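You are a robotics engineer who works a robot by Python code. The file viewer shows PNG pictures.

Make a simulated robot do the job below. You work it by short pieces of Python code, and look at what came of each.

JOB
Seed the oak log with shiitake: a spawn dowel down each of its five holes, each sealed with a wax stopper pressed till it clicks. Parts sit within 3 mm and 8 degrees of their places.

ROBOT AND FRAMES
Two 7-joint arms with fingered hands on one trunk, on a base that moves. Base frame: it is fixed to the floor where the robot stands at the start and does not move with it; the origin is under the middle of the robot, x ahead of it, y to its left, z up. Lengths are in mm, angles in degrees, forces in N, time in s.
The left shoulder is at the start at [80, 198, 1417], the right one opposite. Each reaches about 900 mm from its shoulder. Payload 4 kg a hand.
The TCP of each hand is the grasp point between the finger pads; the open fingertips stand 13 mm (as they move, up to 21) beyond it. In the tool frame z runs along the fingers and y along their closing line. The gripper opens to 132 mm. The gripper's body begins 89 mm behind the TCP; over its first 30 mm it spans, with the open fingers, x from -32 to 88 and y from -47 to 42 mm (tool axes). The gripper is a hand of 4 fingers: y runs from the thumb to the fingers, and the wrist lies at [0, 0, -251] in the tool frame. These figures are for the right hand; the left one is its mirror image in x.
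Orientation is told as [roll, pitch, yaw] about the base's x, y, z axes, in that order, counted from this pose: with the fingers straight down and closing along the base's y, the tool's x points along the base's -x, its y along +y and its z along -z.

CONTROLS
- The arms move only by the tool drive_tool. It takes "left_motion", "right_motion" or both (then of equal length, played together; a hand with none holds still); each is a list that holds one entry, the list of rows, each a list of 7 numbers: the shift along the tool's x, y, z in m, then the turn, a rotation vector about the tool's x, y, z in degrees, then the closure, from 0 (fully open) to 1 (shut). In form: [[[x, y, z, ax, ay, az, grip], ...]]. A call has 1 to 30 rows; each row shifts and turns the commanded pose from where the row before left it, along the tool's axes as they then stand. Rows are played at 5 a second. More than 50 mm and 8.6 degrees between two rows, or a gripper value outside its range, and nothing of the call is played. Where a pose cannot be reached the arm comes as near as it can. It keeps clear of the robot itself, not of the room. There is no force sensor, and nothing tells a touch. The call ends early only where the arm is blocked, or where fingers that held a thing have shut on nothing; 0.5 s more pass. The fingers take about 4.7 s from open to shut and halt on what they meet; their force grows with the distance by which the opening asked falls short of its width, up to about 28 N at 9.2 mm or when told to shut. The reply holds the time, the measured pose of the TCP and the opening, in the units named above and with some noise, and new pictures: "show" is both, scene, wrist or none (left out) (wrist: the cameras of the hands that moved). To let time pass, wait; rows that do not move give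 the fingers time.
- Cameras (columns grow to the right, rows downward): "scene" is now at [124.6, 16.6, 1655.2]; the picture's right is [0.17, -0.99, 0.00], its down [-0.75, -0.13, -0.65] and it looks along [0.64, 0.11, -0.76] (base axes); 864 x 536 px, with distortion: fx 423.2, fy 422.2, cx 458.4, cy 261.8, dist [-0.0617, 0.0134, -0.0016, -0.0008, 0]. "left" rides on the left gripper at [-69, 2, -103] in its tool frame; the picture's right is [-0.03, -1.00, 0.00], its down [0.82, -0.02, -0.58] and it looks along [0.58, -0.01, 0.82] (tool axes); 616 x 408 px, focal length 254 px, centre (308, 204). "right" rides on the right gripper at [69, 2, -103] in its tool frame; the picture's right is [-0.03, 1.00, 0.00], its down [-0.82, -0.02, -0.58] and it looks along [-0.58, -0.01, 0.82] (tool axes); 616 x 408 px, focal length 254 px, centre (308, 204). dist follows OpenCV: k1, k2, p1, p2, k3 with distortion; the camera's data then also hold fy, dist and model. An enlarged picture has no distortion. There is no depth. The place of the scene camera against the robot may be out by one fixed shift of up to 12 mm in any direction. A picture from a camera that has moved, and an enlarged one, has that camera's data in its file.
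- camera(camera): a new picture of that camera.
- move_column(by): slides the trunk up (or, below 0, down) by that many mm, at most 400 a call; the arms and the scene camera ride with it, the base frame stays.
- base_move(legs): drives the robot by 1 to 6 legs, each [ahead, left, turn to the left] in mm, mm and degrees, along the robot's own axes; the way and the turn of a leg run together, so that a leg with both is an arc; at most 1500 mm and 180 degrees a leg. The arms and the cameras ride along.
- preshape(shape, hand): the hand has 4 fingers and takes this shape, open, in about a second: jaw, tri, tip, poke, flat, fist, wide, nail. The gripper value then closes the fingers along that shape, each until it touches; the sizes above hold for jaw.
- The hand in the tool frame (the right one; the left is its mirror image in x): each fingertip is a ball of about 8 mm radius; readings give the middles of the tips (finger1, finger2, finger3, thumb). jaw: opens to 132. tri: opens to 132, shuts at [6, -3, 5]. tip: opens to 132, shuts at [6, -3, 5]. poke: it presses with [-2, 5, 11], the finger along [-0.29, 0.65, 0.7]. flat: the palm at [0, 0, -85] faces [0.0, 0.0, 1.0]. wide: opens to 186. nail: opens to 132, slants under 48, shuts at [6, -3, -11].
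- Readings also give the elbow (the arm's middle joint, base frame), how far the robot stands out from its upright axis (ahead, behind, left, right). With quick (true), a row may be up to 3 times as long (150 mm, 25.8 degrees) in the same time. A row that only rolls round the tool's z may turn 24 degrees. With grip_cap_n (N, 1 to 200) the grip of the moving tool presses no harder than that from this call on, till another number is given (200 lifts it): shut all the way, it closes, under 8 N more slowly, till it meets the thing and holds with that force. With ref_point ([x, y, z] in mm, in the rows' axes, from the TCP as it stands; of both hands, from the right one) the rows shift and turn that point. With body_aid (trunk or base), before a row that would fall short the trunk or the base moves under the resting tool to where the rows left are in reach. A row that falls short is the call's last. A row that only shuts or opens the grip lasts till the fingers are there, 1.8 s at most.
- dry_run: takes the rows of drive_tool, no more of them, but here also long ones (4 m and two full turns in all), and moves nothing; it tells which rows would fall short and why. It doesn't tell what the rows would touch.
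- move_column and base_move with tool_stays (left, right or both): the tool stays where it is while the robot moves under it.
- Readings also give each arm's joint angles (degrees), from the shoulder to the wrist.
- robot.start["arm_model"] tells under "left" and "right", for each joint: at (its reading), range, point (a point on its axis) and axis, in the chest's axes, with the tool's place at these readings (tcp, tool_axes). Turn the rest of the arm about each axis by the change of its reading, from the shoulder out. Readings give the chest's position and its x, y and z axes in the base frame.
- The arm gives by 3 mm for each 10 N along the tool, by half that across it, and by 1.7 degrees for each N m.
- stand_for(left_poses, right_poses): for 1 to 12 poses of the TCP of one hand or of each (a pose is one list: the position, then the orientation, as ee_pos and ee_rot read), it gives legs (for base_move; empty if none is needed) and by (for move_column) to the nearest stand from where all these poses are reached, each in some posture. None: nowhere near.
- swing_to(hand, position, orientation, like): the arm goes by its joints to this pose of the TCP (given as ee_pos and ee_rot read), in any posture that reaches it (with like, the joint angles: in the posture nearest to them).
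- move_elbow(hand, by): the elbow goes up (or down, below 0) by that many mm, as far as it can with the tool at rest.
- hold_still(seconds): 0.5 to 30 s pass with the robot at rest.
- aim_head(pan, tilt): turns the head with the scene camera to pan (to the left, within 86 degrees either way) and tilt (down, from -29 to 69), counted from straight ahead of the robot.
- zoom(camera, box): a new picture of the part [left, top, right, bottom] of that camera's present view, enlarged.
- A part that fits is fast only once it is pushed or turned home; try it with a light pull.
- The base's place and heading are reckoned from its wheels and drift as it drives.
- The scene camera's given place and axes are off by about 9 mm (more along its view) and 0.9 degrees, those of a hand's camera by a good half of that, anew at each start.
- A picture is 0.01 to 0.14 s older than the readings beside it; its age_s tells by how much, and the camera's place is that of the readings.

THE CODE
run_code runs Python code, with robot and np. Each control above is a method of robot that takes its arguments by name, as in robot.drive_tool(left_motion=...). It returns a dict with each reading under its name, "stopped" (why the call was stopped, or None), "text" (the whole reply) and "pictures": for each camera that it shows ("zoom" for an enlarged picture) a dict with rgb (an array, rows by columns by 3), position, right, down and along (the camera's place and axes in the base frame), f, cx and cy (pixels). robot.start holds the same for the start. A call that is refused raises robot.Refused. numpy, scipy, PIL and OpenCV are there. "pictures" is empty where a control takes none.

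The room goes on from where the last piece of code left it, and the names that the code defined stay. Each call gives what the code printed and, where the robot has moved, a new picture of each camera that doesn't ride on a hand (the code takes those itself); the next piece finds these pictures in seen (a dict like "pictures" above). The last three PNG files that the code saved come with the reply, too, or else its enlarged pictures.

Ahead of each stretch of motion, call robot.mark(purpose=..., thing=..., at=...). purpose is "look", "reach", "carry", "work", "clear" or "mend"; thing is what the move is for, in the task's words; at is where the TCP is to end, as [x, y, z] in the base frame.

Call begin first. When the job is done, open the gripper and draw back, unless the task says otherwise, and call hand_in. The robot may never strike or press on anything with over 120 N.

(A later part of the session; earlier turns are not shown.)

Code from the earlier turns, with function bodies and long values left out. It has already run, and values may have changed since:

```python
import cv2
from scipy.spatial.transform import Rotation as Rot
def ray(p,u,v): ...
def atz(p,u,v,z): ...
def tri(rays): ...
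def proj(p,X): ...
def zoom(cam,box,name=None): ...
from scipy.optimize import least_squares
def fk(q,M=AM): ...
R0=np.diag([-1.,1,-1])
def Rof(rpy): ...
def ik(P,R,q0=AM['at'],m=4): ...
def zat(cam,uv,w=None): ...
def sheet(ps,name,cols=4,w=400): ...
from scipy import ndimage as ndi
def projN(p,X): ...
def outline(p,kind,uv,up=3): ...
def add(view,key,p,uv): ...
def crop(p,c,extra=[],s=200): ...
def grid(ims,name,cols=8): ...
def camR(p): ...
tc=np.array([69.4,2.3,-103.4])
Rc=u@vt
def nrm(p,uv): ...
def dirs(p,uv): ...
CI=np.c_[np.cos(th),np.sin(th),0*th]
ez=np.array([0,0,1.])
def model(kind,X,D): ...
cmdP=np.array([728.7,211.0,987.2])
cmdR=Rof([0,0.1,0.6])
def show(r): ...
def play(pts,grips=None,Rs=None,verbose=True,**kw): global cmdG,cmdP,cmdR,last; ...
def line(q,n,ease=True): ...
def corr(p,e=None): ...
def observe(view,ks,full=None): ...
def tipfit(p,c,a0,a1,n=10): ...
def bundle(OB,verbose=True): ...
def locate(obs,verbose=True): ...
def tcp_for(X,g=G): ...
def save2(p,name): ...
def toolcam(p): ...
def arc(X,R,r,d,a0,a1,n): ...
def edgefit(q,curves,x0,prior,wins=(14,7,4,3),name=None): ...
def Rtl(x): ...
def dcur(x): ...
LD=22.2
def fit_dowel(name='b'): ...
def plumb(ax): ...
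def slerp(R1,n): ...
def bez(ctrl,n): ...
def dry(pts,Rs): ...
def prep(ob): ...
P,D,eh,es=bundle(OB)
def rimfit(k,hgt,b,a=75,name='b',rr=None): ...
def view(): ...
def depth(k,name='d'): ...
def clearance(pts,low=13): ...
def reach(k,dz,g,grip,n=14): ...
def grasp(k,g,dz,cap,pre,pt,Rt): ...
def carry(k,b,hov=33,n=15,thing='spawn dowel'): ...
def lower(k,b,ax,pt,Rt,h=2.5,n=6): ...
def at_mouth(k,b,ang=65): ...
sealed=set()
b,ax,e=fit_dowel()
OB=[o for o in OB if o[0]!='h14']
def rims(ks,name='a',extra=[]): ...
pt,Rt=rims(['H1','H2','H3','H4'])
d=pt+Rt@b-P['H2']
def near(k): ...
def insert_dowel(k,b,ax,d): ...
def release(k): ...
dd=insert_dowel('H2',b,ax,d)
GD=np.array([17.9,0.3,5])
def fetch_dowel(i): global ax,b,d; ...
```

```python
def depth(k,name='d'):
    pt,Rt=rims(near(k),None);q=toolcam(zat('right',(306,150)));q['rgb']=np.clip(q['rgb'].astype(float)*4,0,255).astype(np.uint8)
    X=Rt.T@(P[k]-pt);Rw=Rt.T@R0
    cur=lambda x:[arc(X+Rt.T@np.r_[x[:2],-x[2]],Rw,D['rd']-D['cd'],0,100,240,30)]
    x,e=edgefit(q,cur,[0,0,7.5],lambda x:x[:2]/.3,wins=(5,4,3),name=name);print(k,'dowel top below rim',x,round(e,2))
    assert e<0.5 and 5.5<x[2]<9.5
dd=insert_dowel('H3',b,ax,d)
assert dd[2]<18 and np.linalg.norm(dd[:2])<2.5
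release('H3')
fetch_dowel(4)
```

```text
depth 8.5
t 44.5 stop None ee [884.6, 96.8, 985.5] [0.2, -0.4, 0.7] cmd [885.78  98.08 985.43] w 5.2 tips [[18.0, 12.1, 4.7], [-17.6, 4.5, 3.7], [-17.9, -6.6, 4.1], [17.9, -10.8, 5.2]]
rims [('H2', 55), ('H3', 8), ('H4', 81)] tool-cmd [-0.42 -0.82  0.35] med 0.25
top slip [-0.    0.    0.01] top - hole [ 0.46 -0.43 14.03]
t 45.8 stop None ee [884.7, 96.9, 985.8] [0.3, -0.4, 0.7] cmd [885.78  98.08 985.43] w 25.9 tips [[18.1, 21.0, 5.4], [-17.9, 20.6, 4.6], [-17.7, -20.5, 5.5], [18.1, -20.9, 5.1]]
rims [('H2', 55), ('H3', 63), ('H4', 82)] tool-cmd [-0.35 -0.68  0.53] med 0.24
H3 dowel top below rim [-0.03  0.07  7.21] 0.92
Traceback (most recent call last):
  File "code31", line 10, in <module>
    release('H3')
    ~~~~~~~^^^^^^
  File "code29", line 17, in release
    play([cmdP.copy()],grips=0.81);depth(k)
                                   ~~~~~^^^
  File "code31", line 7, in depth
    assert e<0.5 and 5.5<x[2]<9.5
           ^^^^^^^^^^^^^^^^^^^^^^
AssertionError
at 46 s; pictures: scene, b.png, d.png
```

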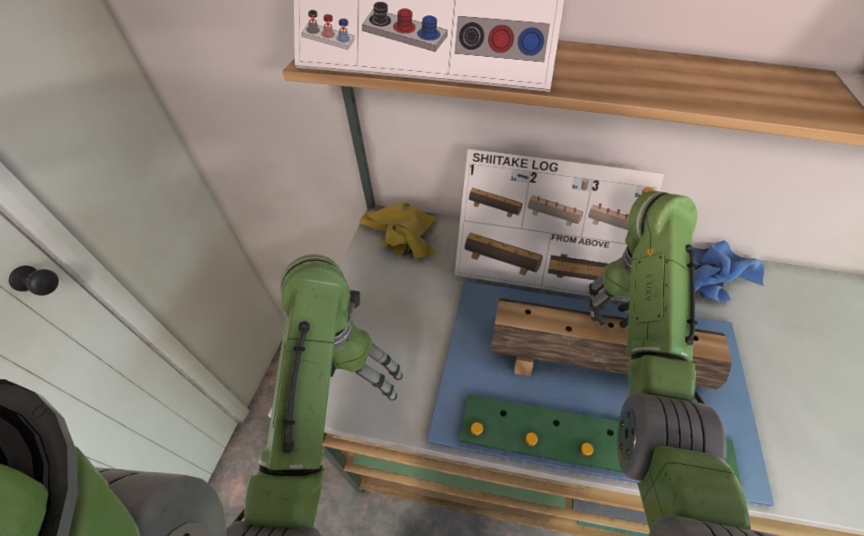

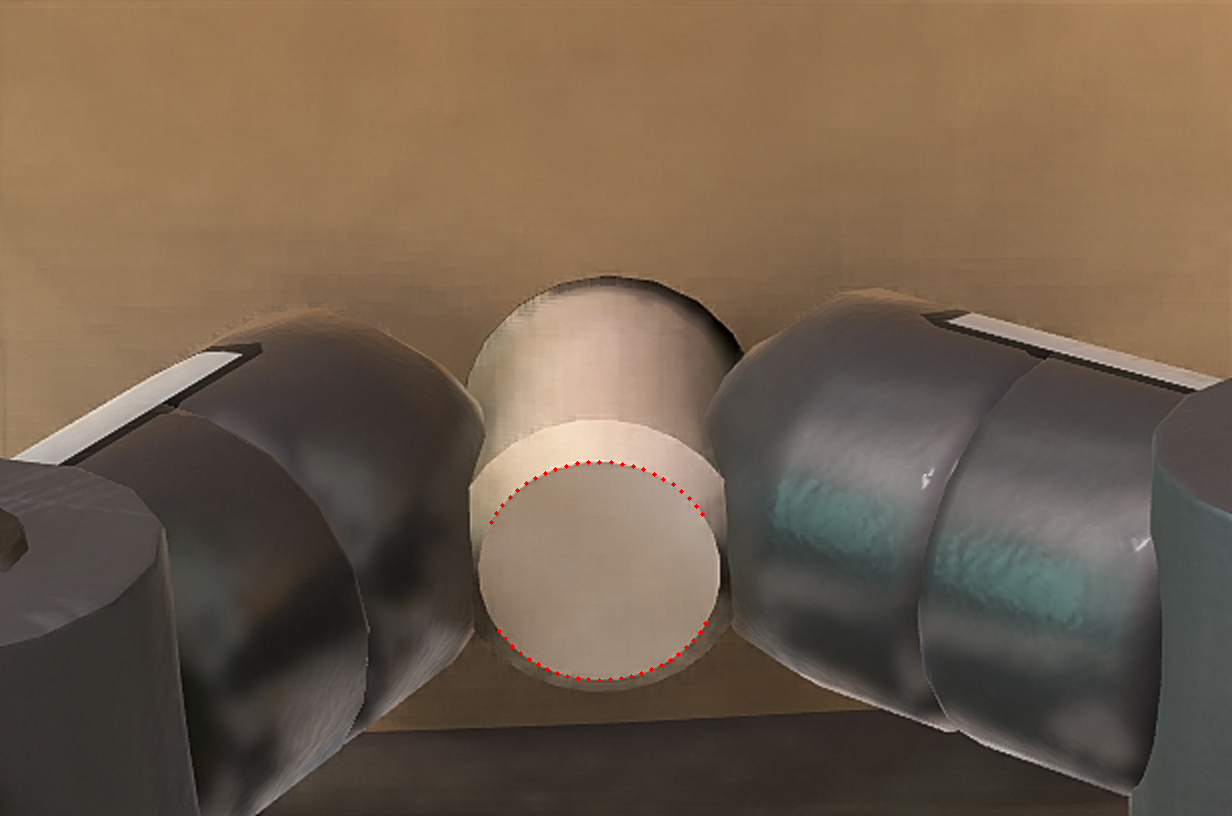

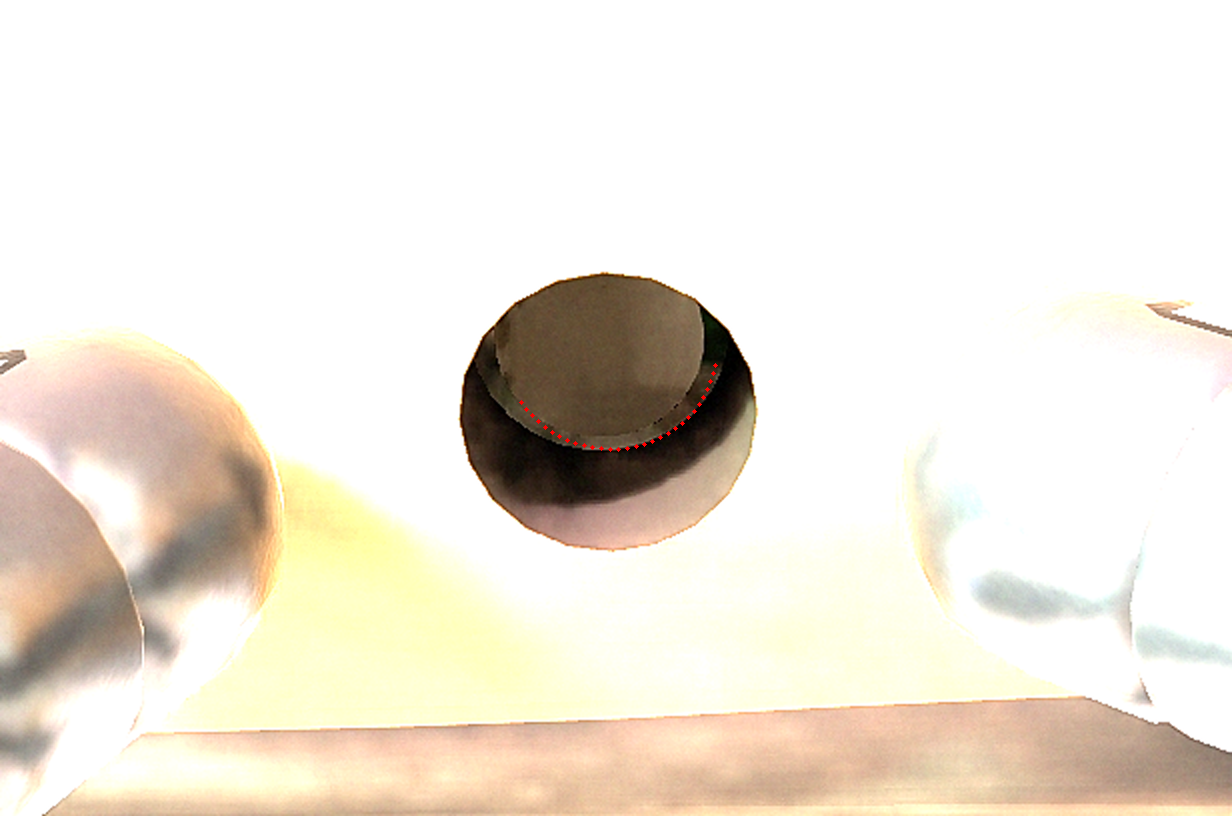

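```python
def depth(k,name='d'):
    pt,Rt=rims(near(k),None);q=toolcam(zat('right',(306,150)));q['rgb']=np.clip(q['rgb'].astype(float)*4,0,255).astype(np.uint8)
    X=Rt.T@(P[k]-pt);Rw=Rt.T@R0
    cur=lambda x:[arc(X+Rt.T@np.r_[x[:2],-x[2]],Rw,r,dz,115,245,30) for r,dz in[(D['rd']-D['cd'],0),(D['rd'],D['cd'])]]
    x,e=min([edgefit(q,cur,[0,y,z],lambda x:x[:2]/.3,wins=(4,2)) for y in(-.4,.4) for z in(7,8,9)],key=lambda a:a[1])
    x,e=edgefit(q,cur,x,lambda x:x[:2]/.3,wins=(2,),name=name);print(k,'dowel top below rim',x,round(e,2))
    assert e<0.6 and 5.5<x[2]<10
fetch_dowel(4)
```

```text
t 49.0 stop None ee [713.4, -25.0, 888.1] [0.1, -0.2, 0.7] cmd [715.31 -23.88 889.73] w 23.9 tips [[18.7, 20.0, 4.5], [-17.9, 20.6, 4.6], [-18.1, -19.3, 5.2], [17.8, -19.9, 4.6]]
loc ['S4', 'S5', 'D4'] tool [713.29 -24.8  888.55] -cmd [-2.02 -0.91 -1.18] rot [ 0.04 -0.25  0.78] rms 1.3
dowel top in tool [17.38  0.96  0.32]
corr [0.49 0.67 0.79]
t 50.9 stop None ee [713.2, -24.9, 888.4] [0.0, -0.3, 0.7] cmd [715.75 -23.28 890.43] w 4.4 tips [[18.1, 10.6, 5.3], [-17.8, 5.6, 3.9], [-18.7, -4.4, 4.2], [18.0, -12.3, 4.6]]
gap 6.899999999999999
t 54.7 stop None ee [861.5, 17.3, 1028.1] [0.0, -0.3, 0.7] cmd [ 862.62   17.8  1027.99] w 4.4 tips [[18.1, 10.6, 5.3], [-17.8, 5.6, 3.9], [-18.7, -4.4, 4.2], [18.0, -12.3, 4.6]]
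dowel [16.02 -0.37  0.93 -2.06  1.28 22.2 ] err 0.02 bottom [16.51  0.43 23.11]
rims [('H2', 53), ('H3', 61), ('H4', 66), ('H5', 76)] tool-cmd [-1.28 -0.7   0.07] med 0.25
bottom - hole [ 1.1  -0.48 33.6 ] axis [-0.02  0.03 -1.  ]
t 57.0 stop None ee [860.6, 17.9, 997.3] [-2.1, -1.3, 0.8] cmd [860.94  18.79 997.52] w 4.4 tips [[18.1, 10.6, 5.3], [-17.8, 5.6, 3.9], [-18.7, -4.4, 4.2], [18.0, -12.3, 4.6]]
dowel [16.03 -0.37  0.89 -2.09  1.36 22.2 ] err 0.01 bottom [16.56  0.44 23.07]
rims [('H2', 40), ('H3', 42), ('H4', 44), ('H5', 69)] tool-cmd [-0.91 -1.11  0.43] med 0.27
bottom - hole [ 0.17 -0.7   3.24] axis [-0. -0. -1.]
at 57 s; pictures: scene, b.png, a.png
```

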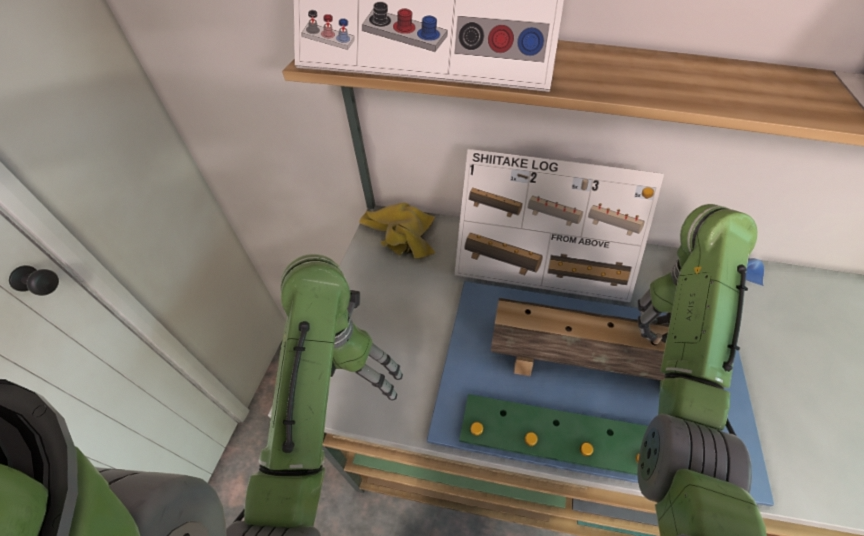

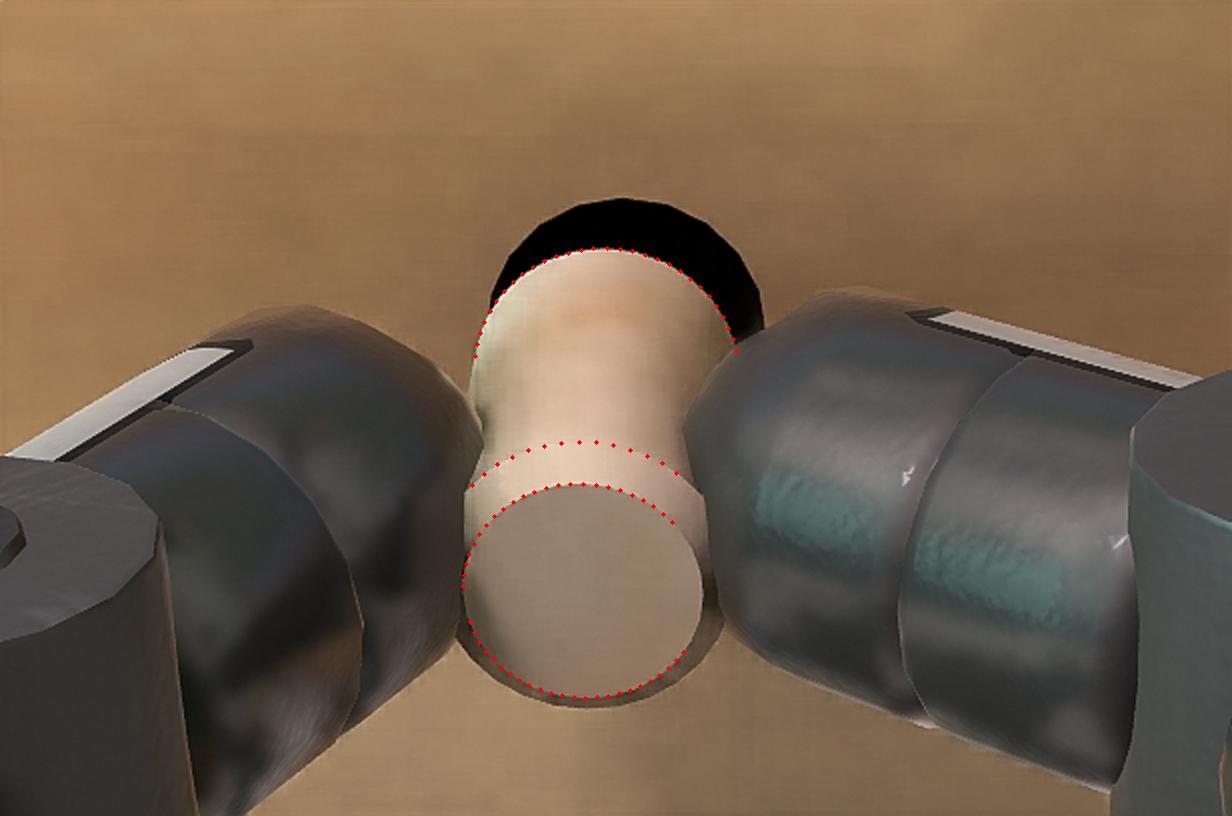

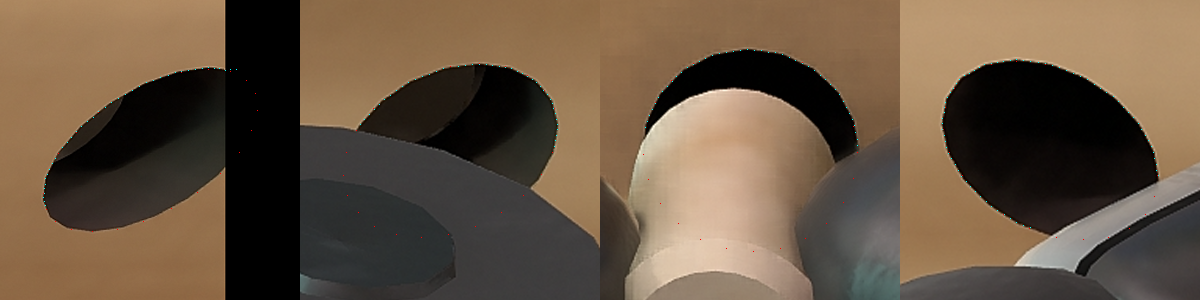

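```python
dd=insert_dowel('H4',b,ax,d)
assert dd[2]<18 and np.linalg.norm(dd[:2])<2.5
release('H4')
offR=np.array([-2.1,-1.0,-0.7]);GD=np.array([18.2,0.3,5]);offH=np.array([-1,-0.8,0.1])
fetch_dowel(5)
```

```text
depth 8.5
t 58.4 stop None ee [860.9, 18.8, 985.5] [-2.1, -1.3, 0.8] cmd [860.83  19.24 985.78] w 4.4 tips [[18.1, 10.6, 5.3], [-17.8, 5.6, 3.9], [-18.7, -4.4, 4.2], [18.0, -12.3, 4.6]]
rims [('H3', 32), ('H4', 22), ('H5', 54)] tool-cmd [-0.3  -0.33  0.55] med 0.21
top slip [-0.04 -0.04  0.04] top - hole [ 0.79  0.51 13.76]
t 59.6 stop None ee [860.8, 18.5, 985.4] [-2.1, -1.2, 0.7] cmd [860.83  19.24 985.78] w 26.6 tips [[17.7, 23.5, 5.0], [-17.6, 19.6, 4.5], [-17.3, -19.4, 4.9], [18.3, -20.2, 5.2]]
rims [('H3', 0), ('H4', 61), ('H5', 39)] tool-cmd [-0.35 -0.56  0.31] med 0.22
H4 dowel top below rim [ 0.   -0.54  8.15] 0.17
t 63.1 stop None ee [713.9, -124.4, 888.6] [0.1, 0.2, 0.5] cmd [ 716.12 -123.17  889.93] w 24.6 tips [[18.0, 19.3, 5.5], [-17.9, 20.1, 4.5], [-17.8, -20.5, 5.3], [17.7, -19.3, 5.1]]
loc ['S5', 'D5'] tool [ 714.54 -124.13  888.52] -cmd [-1.58 -0.96 -1.41] rot [0.1  0.18 0.57] rms 1.08
dowel top in tool [18.73  0.26  0.42]
corr [-0.51 -0.05  0.68]
t 65.5 stop None ee [714.3, -123.7, 888.9] [0.1, 0.2, 0.5] cmd [ 715.66 -123.22  890.54] w 5.8 tips [[18.3, 9.2, 3.9], [-18.4, 4.5, 6.3], [-17.9, -6.3, 4.5], [17.2, -13.4, 5.0]]
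gap 6.600000000000001
t 68.9 stop None ee [886.5, -61.2, 1027.1] [0.1, 0.3, 0.4] cmd [ 886.77  -61.9  1027.29] w 5.8 tips [[18.3, 9.2, 3.9], [-18.4, 4.5, 6.3], [-17.9, -6.3, 4.5], [17.2, -13.3, 3.9]]
dowel [16.59 -1.29  0.07 -2.22  0.07 22.2 ] err 0.03 bottom [16.61 -0.42 22.25]
rims [('H3', 62), ('H4', 59), ('H5', 70)] tool-cmd [-0.4   0.18  0.79] med 0.24
bottom - hole [ 1.72  0.18 34.6 ] axis [-0.01  0.04 -1.  ]
t 70.6 stop None ee [884.7, -61.9, 995.7] [-2.1, -0.1, 0.6] cmd [885.24 -60.72 995.58] w 5.8 tips [[18.3, 9.2, 3.9], [-18.4, 4.5, 6.3], [-17.9, -6.3, 4.5], [17.2, -13.3, 3.9]]
dowel [16.62 -1.28  0.01 -2.23  0.13 22.2 ] err 0.04 bottom [16.67 -0.41 22.19]
rims [('H3', 46), ('H4', 57), ('H5', 41)] tool-cmd [-0.88 -0.8   0.87] med 0.24
bottom - hole [-0.19 -0.49  2.95] axis [-0.  0. -1.]
at 71 s; pictures: scene, d.png, b.png, a.png
```

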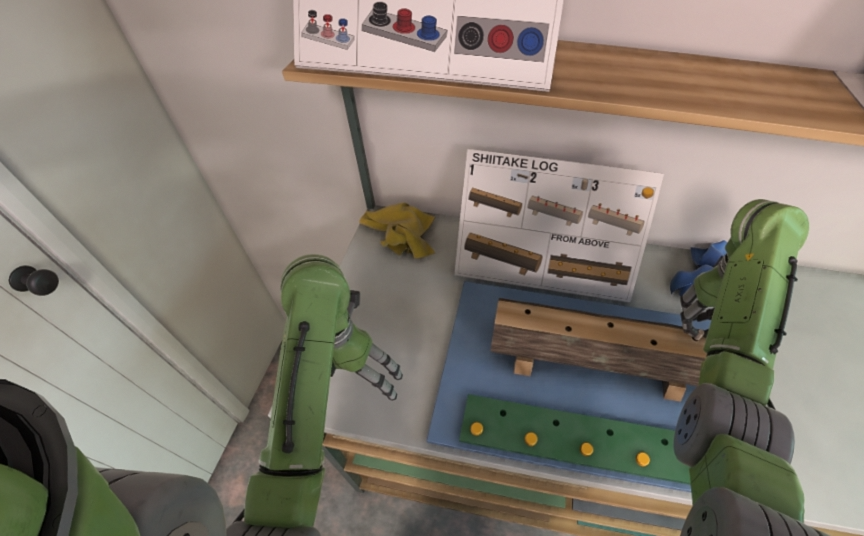

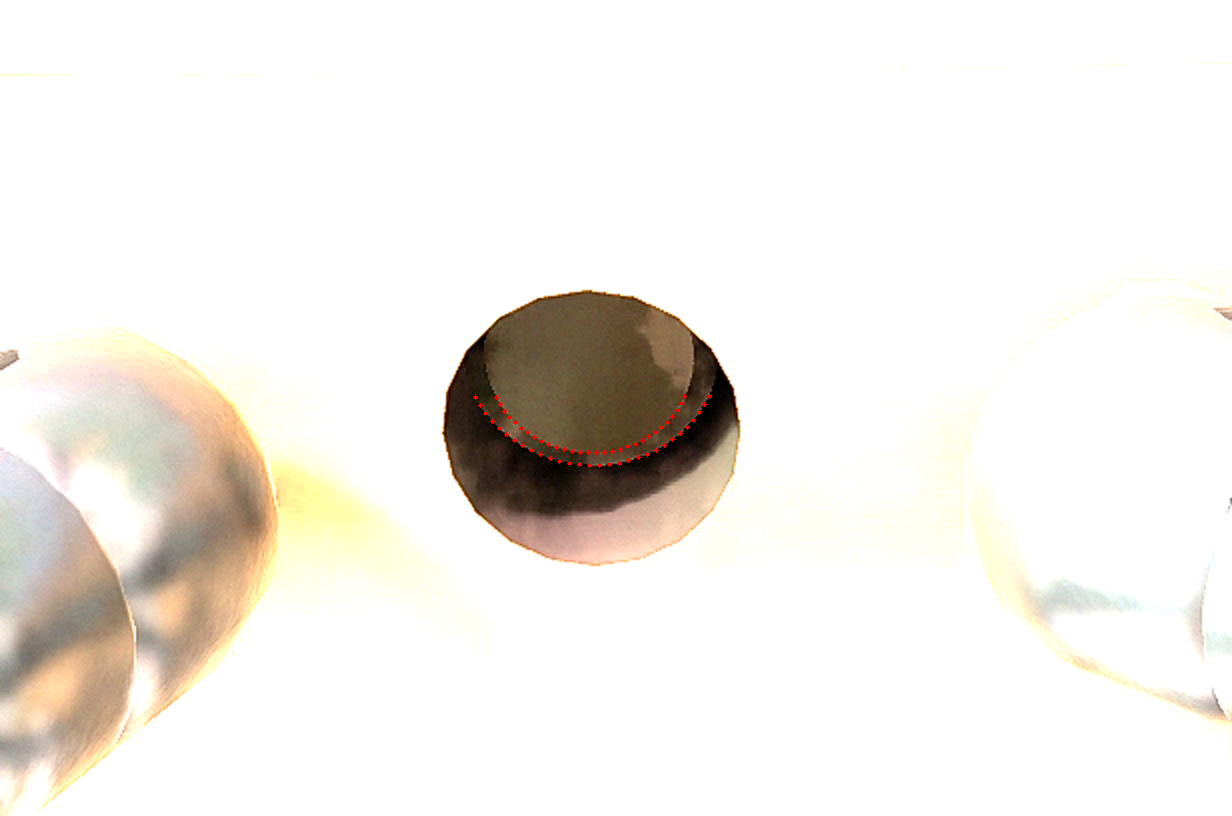

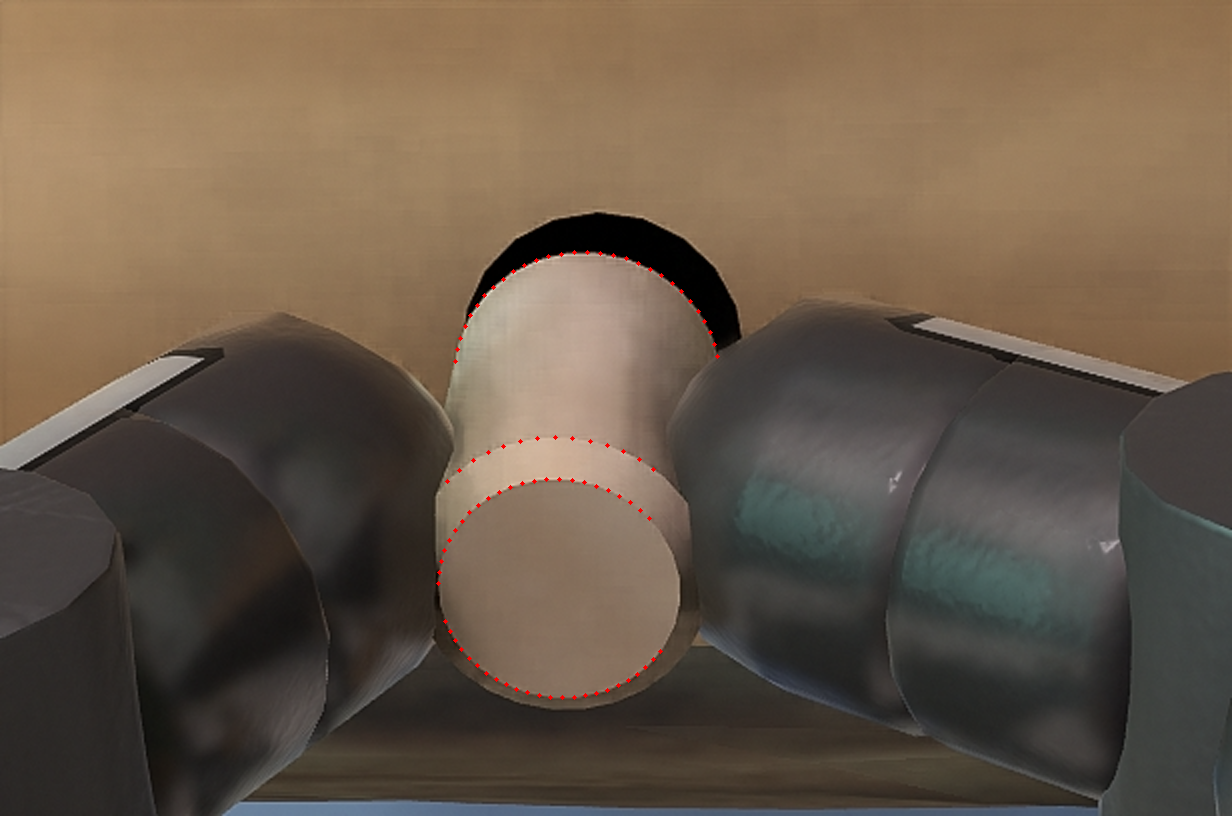

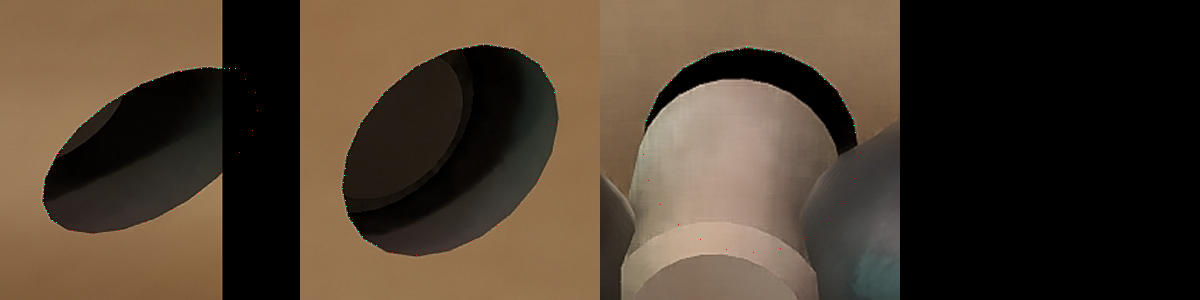

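```python
dd=insert_dowel('H5',b,ax,d)
assert dd[2]<18 and np.linalg.norm(dd[:2])<2.5
release('H5')
offR=np.array([-1.8,-0.9,-1.0]);GS=np.array([18.2,0.1,5])
reach('S5',0.6,GS,0.74,n=15)
o=observe(view(),['S5']);pt,Rt=locate(o);print('stopper top in tool',Rt.T@(P['S5']-pt))
save2(o[0][2],'z')
```

```text
depth 8.018974431753804
t 71.9 stop None ee [883.7, -60.1, 984.5] [-2.1, -0.1, 0.6] cmd [885.36 -60.4  984.62] w 5.8 tips [[18.3, 9.2, 3.9], [-18.4, 4.5, 6.3], [-17.9, -6.3, 4.5], [17.2, -13.3, 3.9]]
rims [('H4', 57), ('H5', 4)] tool-cmd [-1.16 -0.01  0.12] med 0.25
top slip [-0.02 -0.07 -0.  ] top - hole [-0.31  0.55 13.44]
t 73.2 stop None ee [883.6, -60.6, 985.0] [-2.1, -0.1, 0.6] cmd [885.36 -60.4  984.62] w 26.4 tips [[18.4, 24.6, 4.8], [-17.7, 21.3, 5.6], [-17.6, -20.1, 6.0], [18.0, -21.3, 5.0]]
rims [('H4', 57), ('H5', 63)] tool-cmd [-1.27 -0.55  1.1 ] med 0.24
H5 dowel top below rim [-0.07 -0.76  9.07] 0.03
t 76.5 stop None ee [674.7, -79.2, 889.8] [0.0, 0.1, 0.5] cmd [675.75 -78.91 888.96] w 33.7 tips [[18.0, 24.6, 5.6], [-18.4, 25.3, 4.9], [-18.3, -25.1, 5.1], [17.6, -24.0, 5.5]]
loc ['S5'] tool [675.5  -78.92 888.9 ] -cmd [-0.25 -0.01 -0.06] rot [0.07 0.28 0.65] rms 0.32
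stopper top in tool [19.74 -0.76  5.4 ]
at 77 s; pictures: scene, b.png, d.png, z.png
```

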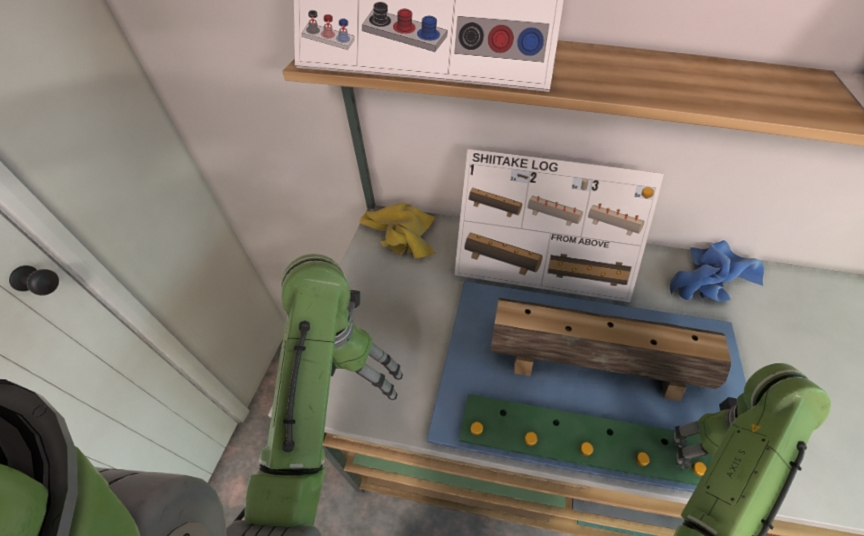

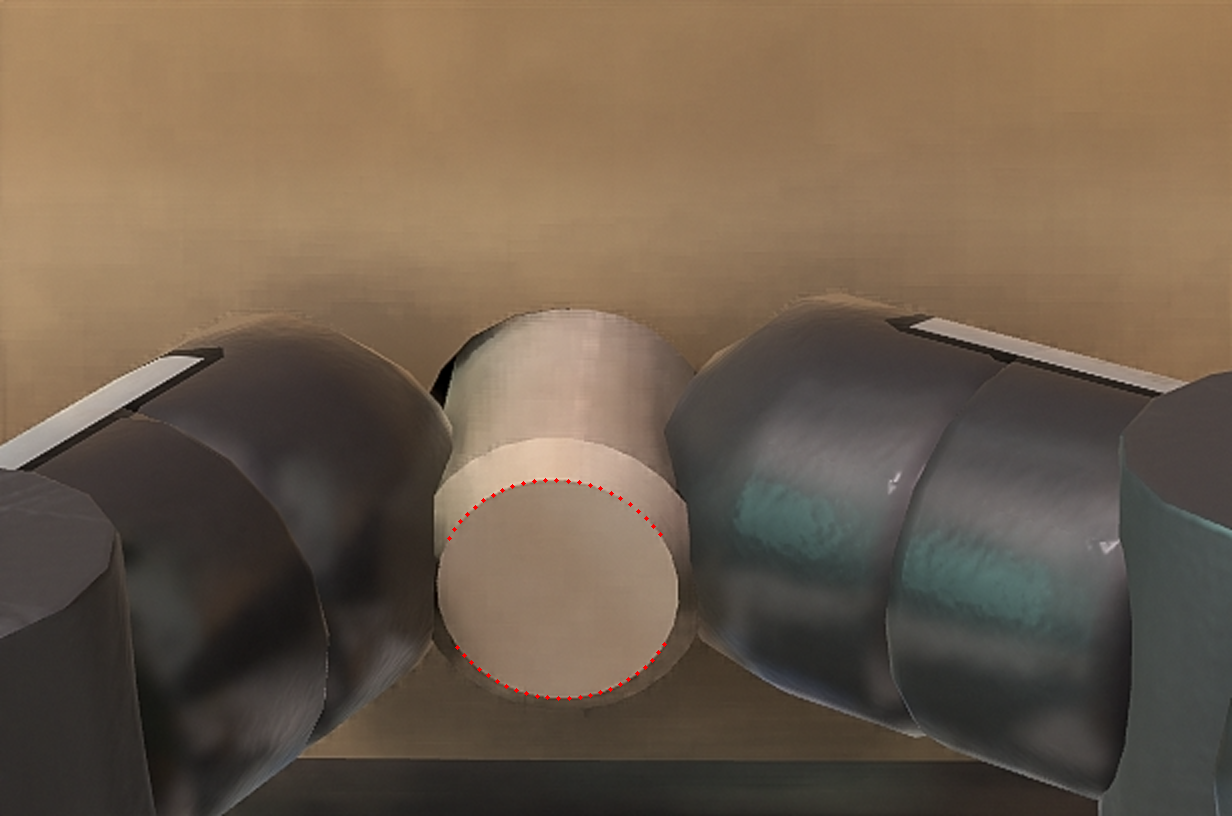

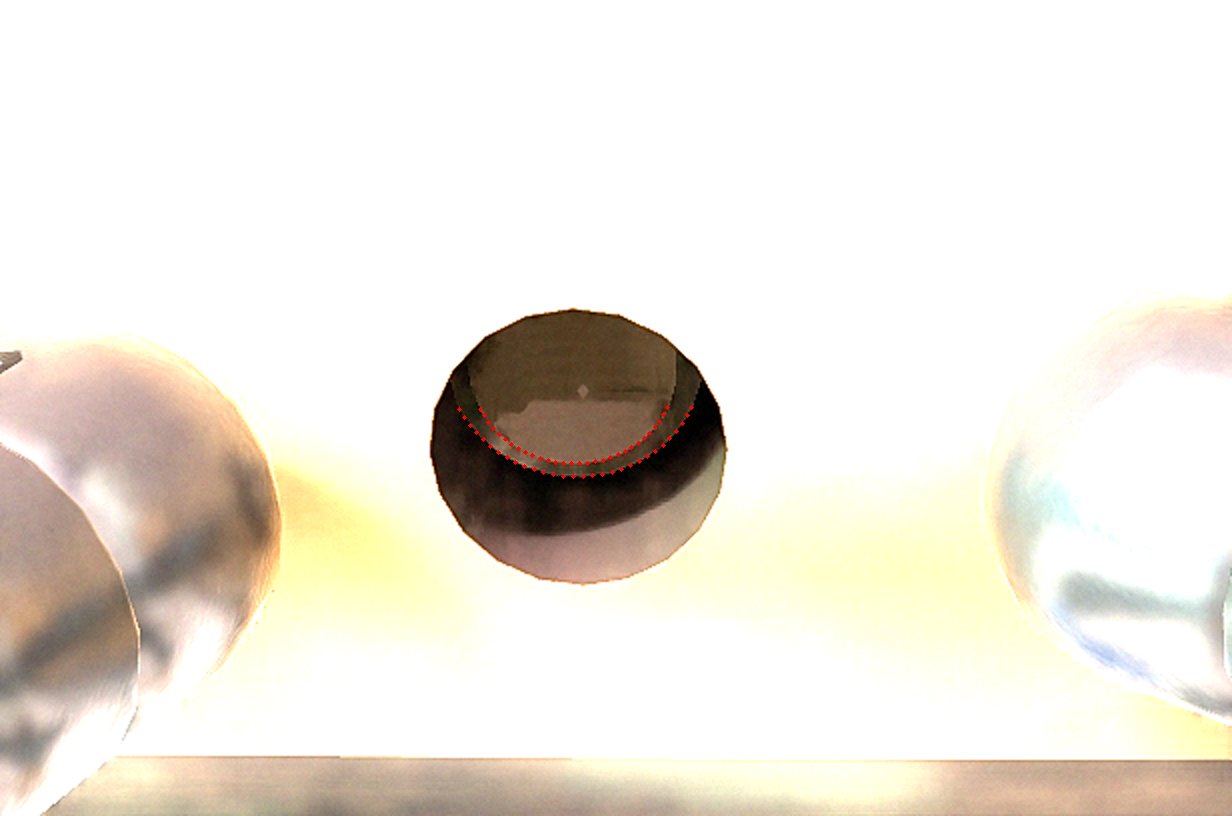

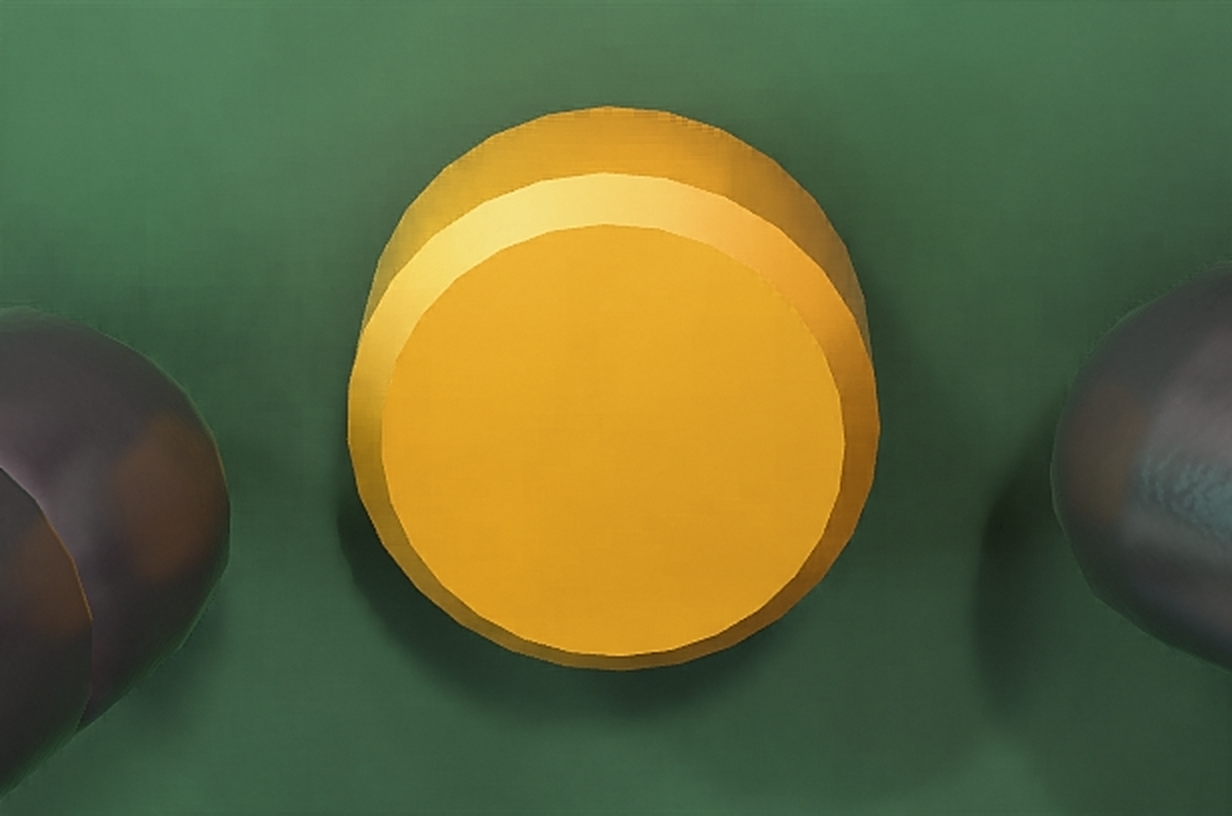

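```python
def scur(x,lim=None):
    R=Rtl(x);X=x[:3];r=D['rs'];c=D['cs'];h=x[5]
    return [arc(X,R,r-c,0,-65,65,30),arc(X,R,r-c,0,120,240,30),arc(X,R,r,c,-55,55,24),arc(X,R,r,c,135,225,20),arc(X,R,r,h,-68,68,30)]
q=toolcam(o[0][2]);X0=Rt.T@(P['S5']-pt)
x,e=edgefit(q,scur,[*X0,0,0,9.5],lambda x:[],name='b');print(x,e)
x,e=edgefit(q,scur,[*X0,0,0,9.5],lambda x:x[3:5]/.05,name='b');print(x,e)
dz=1.9
d=Rt@(Rt.T@(P['S5']-dz*ez-pt)-GS);print(d)
t=cmdP+d*[0.8,0.8,1]
r=play([t+0.8*ez,t,t],grips=[0.77,0.8,1.0],grip_cap_n=8)
p=zat('right',(306,150));x,e=edgefit(toolcam(p),scur,[18.2,0,3.1,0,0,x[5]],lambda x:[(x[5]-9.5)/.1],wins=(20,10,5,3),name='z');print(x,e)
```

```text
[19.48 -0.79  5.96  0.19 -0.31  9.62] 0.2368814878576361
[19.55 -0.78  5.79  0.01 -0.01  9.45] 0.2442094809289177
[-1.53 -0.88 -2.3 ]
t 77.8 stop None ee [674.5, -79.3, 887.3] [-0.1, 0.0, 0.5] cmd [674.52 -79.62 886.66] w 21.6 tips [[18.3, 16.0, 3.7], [-18.4, 8.2, 1.3], [-18.2, -7.4, 0.8], [18.1, -16.6, 3.4]]
[17.57 -0.62  3.74 -1.07  0.07  9.55] 0.2287852305809533
at 78 s; pictures: scene, b.png, z.png
```

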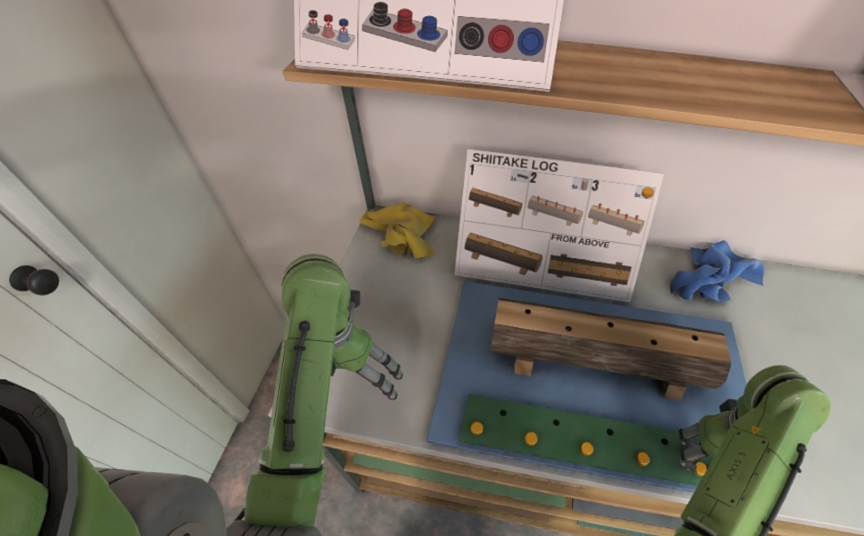

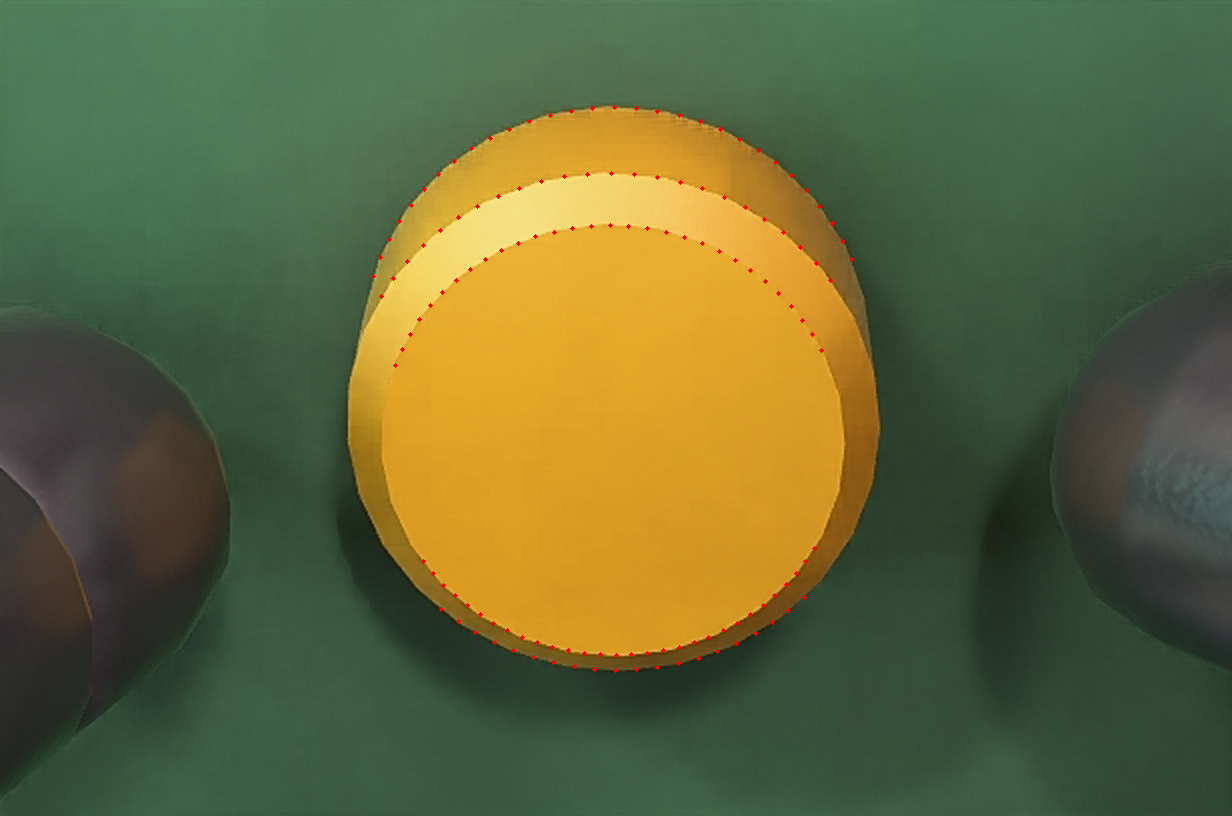

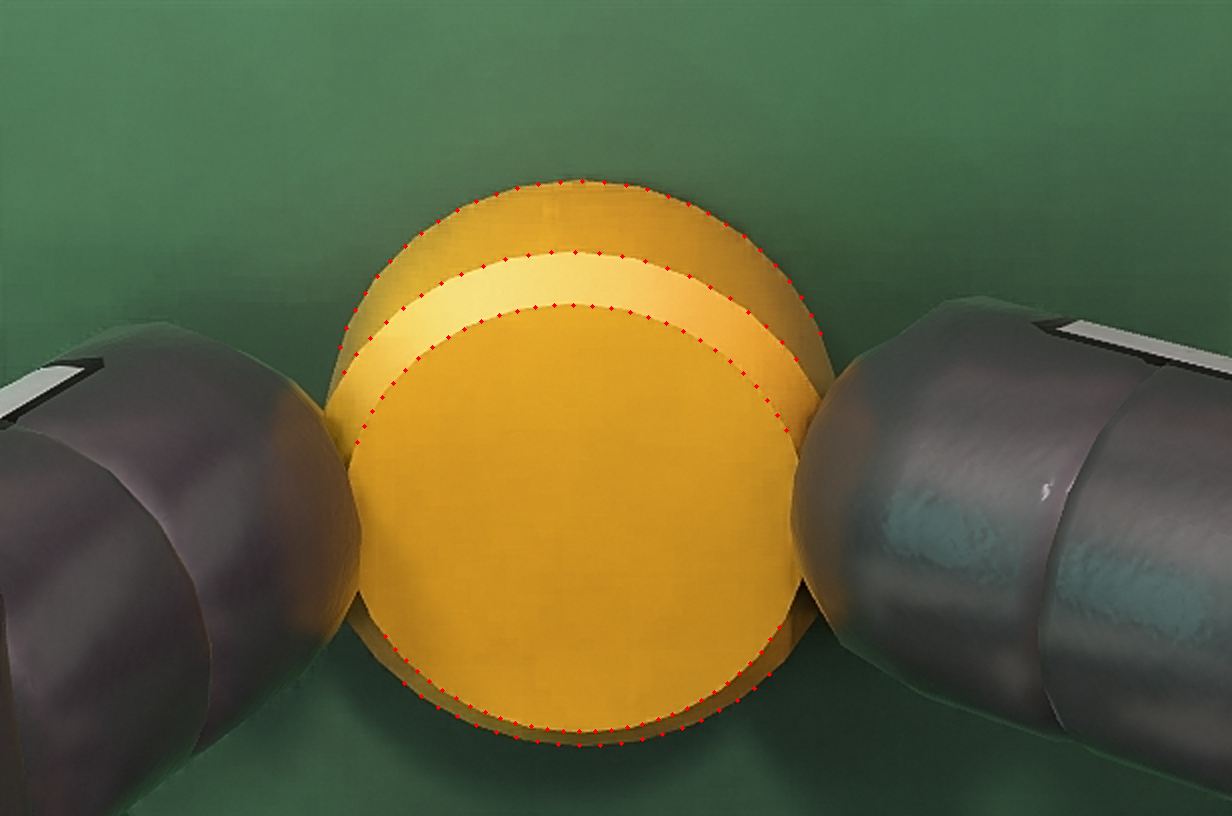

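```python
HS=9.5
def fit_stop(x0=None,name='z'):
    p=zat('right',(306,150));q=toolcam(p);best=None
    for X in ([] if x0 is None else [x0])+[[17.6,0,3.7,0,0,HS],[19,0,3.7,0,0,HS],[16,0,3.7,0,0,HS],[17.6,1.5,3.7,0,0,HS],[17.6,-1.5,3.7,0,0,HS]]:
        x,e=edgefit(q,scur,X,lambda x:[(x[5]-HS)/.03],wins=(16,8,4,3))
        if best is None or e<best[1]: best=(x,e)
        if e<0.3: break
    x,e=edgefit(q,scur,best[0],lambda x:[(x[5]-HS)/.03],wins=(3,),name=name);print('stopper',x,round(e,2));return x,e
x,e=fit_stop(x,'b')
robot.mark(purpose='carry',thing='wax stopper',at=(P['H5']+[18,0,14]).tolist())
p0=cmdP.copy()
r=play([p0+ez*h for h in (2,6,11)])
x,e=fit_stop(x)
```

```text
stopper [17.6  -0.62  3.69 -1.09  0.14  9.5 ] 0.25
t 78.9 stop None ee [674.0, -80.7, 899.3] [-0.1, 0.0, 0.5] cmd [674.52 -79.62 897.66] w 18.3 tips [[18.3, 16.0, 3.7], [-18.3, 6.2, 0.7], [-18.2, -7.4, 0.8], [18.1, -16.7, 4.1]]
stopper [17.53 -0.36  4.84 -1.27  0.09  9.5 ] 0.25
at 79 s; pictures: scene, b.png, z.png
```

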